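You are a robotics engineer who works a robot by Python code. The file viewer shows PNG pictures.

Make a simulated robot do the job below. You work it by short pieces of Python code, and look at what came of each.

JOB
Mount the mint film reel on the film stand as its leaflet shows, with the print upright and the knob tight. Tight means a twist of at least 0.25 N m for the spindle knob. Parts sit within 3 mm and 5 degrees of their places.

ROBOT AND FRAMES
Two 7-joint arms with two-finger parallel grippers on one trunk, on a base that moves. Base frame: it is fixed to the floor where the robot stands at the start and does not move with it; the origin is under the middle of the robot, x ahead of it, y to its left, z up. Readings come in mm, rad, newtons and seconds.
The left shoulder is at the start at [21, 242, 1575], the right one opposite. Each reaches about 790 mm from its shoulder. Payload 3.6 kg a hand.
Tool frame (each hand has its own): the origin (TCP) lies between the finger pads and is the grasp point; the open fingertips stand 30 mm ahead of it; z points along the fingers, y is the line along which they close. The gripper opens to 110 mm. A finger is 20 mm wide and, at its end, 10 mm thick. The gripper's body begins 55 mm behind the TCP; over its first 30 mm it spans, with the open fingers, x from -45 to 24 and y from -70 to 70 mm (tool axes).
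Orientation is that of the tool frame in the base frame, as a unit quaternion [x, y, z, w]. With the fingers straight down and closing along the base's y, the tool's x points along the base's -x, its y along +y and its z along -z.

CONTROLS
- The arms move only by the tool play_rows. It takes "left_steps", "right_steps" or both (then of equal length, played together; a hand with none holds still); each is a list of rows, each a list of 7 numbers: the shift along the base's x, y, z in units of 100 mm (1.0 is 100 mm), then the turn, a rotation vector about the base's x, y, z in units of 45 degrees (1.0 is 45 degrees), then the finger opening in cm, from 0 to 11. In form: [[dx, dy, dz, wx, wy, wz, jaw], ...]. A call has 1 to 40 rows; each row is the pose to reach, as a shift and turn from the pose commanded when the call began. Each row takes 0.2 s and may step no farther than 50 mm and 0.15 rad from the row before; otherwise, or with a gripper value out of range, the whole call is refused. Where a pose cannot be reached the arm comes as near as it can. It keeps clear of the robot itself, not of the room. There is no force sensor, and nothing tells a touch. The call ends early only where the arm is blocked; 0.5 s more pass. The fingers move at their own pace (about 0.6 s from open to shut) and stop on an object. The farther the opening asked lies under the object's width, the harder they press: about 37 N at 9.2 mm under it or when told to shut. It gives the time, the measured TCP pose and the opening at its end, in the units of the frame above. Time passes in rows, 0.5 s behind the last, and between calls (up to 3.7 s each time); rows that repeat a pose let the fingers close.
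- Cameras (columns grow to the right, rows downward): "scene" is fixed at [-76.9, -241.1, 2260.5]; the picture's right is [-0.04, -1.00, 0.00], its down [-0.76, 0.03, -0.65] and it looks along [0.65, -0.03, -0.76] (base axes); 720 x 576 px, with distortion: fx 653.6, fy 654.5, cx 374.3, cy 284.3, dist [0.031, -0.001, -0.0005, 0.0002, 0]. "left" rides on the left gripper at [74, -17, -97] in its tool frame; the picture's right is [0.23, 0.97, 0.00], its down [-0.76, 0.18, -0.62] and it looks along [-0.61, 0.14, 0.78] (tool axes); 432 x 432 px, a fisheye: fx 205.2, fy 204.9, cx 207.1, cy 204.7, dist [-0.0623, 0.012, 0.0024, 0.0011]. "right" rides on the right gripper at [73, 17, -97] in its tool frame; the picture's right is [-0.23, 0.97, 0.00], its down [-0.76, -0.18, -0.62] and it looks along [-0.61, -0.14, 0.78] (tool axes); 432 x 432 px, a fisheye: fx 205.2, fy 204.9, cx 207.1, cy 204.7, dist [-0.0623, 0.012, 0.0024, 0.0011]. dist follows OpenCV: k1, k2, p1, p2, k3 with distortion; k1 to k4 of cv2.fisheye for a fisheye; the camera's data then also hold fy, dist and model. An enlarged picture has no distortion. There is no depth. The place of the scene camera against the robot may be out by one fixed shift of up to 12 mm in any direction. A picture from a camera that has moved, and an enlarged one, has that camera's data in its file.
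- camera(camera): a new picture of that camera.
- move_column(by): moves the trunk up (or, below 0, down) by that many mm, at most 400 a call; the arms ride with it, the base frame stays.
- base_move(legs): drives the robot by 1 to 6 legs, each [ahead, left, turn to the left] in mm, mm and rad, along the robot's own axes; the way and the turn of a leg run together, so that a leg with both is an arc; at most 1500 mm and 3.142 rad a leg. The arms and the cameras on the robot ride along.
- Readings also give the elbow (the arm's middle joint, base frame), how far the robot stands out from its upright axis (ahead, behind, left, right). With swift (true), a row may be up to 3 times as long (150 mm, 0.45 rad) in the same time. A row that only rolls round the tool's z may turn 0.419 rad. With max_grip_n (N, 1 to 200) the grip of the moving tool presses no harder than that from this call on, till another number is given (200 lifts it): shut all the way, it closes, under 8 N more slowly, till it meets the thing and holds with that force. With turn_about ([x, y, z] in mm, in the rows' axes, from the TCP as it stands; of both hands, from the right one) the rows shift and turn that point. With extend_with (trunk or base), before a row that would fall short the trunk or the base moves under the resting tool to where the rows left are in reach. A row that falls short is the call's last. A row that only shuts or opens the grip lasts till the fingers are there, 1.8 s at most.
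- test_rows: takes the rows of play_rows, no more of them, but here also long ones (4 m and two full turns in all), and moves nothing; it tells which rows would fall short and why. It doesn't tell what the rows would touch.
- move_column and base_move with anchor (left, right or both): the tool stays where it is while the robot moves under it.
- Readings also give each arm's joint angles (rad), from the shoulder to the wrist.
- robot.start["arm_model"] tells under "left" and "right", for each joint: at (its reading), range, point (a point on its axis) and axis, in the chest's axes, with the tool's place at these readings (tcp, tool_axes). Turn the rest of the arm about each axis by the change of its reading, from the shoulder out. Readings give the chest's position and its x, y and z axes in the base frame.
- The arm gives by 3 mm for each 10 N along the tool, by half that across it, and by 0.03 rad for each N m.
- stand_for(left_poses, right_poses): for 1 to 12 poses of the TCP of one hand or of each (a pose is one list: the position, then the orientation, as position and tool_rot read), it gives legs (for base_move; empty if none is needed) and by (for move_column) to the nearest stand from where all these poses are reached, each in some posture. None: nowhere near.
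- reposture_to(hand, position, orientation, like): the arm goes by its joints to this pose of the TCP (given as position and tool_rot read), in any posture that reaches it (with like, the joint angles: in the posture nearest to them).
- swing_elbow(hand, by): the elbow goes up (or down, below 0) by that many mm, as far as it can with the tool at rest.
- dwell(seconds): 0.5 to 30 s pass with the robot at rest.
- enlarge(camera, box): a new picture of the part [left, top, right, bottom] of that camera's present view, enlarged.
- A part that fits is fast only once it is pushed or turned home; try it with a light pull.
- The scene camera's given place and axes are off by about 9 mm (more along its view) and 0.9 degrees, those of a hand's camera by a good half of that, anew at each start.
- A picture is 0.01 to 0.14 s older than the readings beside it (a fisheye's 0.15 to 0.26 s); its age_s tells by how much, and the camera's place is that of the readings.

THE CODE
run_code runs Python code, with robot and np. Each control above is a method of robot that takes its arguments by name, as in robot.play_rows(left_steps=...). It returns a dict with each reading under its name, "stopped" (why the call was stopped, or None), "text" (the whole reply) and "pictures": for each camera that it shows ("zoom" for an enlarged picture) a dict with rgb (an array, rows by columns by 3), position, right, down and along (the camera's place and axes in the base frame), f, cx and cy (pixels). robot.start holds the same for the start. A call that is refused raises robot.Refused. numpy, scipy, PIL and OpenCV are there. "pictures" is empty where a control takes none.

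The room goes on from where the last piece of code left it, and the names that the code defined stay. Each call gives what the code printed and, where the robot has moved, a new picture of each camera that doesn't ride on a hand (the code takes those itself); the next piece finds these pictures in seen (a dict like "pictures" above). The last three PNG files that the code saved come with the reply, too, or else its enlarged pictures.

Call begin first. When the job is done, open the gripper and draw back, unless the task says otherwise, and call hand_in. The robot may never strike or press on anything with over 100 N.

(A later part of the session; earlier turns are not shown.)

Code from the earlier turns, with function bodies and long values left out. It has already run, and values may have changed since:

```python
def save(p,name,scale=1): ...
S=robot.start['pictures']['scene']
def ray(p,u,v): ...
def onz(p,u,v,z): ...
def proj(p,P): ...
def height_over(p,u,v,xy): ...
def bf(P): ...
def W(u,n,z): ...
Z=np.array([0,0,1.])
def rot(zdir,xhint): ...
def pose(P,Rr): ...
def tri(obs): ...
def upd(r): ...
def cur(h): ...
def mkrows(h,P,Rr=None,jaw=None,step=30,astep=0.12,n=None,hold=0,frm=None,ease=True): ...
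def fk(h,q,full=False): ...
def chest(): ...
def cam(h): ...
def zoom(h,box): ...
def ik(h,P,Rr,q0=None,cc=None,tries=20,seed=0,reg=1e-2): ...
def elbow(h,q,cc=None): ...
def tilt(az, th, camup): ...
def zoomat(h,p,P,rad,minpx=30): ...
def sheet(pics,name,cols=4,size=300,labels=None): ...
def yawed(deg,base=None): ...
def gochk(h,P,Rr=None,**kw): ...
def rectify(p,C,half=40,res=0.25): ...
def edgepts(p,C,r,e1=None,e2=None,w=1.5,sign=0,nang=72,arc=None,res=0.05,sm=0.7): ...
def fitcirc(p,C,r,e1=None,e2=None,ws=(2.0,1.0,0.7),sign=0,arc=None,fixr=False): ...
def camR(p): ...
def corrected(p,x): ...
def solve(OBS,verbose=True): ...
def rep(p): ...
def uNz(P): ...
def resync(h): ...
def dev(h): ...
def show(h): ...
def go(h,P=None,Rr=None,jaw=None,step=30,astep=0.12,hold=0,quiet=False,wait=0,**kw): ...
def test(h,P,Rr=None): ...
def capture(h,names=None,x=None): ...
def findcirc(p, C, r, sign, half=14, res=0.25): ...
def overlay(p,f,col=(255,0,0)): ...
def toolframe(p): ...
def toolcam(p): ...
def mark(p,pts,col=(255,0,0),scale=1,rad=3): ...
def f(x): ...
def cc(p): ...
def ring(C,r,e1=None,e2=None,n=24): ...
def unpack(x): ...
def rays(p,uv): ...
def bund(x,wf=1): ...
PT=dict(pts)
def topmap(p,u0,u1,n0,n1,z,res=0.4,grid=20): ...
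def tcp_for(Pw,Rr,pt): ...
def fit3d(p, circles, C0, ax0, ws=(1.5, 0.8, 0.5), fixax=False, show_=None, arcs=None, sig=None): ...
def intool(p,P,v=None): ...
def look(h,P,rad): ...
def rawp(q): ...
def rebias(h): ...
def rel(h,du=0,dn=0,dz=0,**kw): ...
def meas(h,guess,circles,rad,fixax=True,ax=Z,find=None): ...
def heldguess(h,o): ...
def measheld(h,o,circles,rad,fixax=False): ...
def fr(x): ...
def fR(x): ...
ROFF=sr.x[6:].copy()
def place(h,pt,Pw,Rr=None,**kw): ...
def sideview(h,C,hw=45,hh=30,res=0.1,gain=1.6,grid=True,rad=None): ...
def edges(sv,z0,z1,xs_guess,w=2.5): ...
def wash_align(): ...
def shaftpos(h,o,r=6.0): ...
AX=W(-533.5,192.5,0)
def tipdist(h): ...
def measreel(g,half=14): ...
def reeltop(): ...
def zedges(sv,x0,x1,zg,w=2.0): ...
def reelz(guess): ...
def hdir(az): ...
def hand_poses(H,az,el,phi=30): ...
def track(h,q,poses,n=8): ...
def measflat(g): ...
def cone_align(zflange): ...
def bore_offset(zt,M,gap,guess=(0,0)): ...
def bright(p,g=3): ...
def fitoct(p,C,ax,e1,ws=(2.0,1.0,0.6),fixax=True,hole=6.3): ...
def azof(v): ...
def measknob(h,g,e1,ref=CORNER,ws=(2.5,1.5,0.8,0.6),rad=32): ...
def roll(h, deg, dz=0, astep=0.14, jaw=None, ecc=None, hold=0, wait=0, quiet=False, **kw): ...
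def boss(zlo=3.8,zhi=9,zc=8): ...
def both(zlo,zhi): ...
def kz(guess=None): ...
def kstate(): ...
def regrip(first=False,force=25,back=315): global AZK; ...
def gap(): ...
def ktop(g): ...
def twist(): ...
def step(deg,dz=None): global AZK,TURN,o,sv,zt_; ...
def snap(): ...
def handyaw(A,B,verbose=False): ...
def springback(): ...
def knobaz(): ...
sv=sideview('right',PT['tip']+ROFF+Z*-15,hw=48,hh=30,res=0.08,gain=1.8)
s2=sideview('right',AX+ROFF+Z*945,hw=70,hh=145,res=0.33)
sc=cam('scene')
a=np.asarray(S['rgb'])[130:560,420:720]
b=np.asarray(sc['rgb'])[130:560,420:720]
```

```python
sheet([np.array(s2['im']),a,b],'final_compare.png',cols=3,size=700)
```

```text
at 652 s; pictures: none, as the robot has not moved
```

View /workdir/runs/start0/final_compare.png

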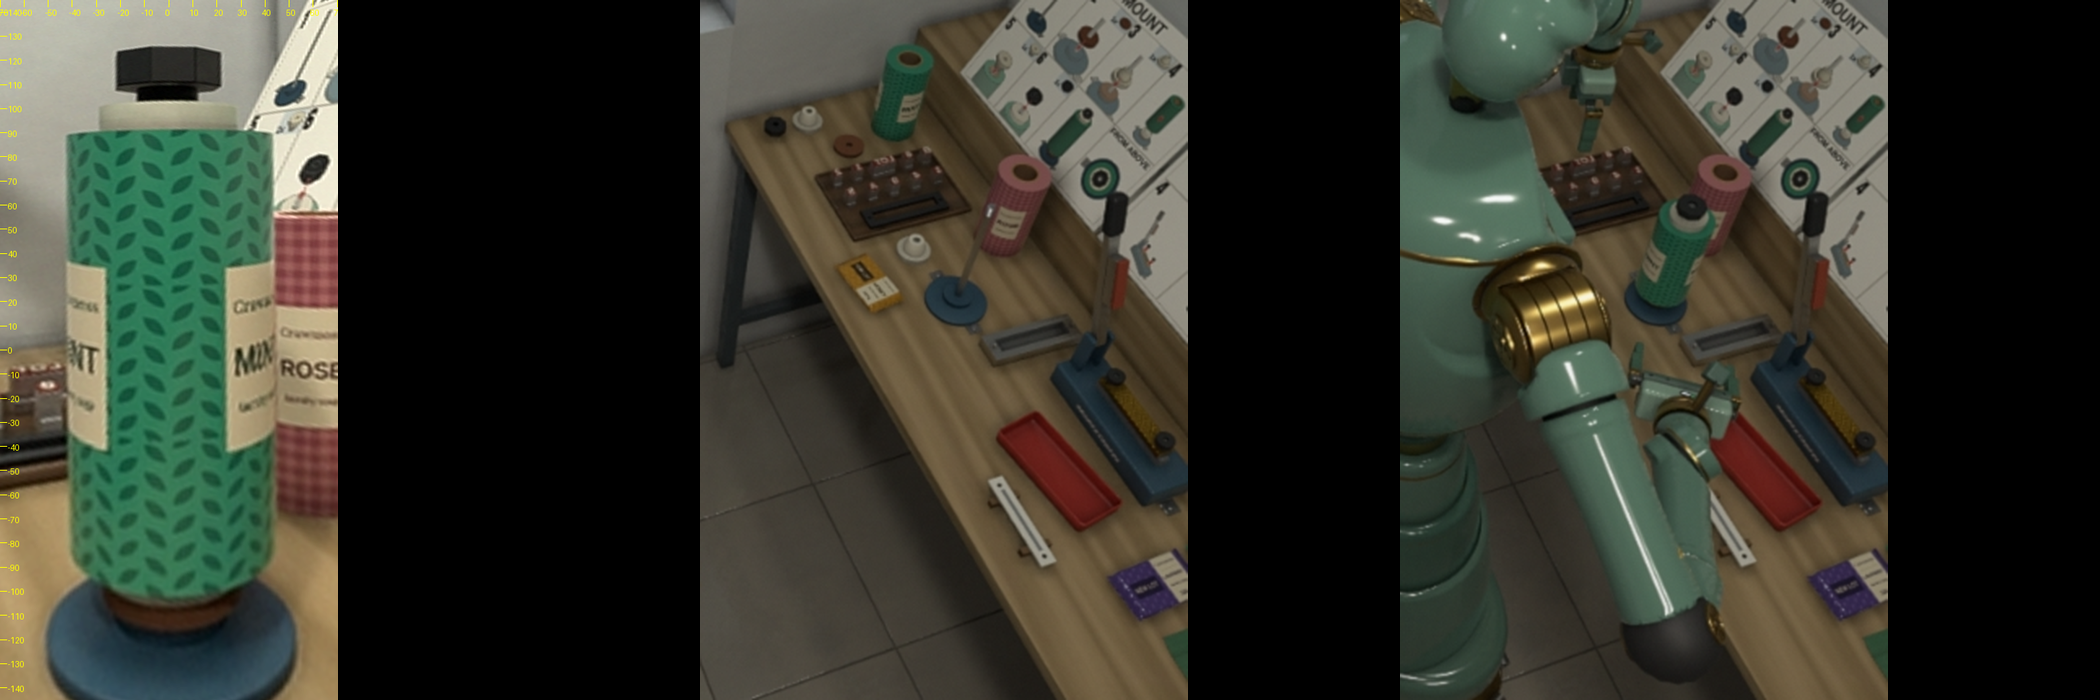

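Request:
hand_in()

```text
Handed in.
```

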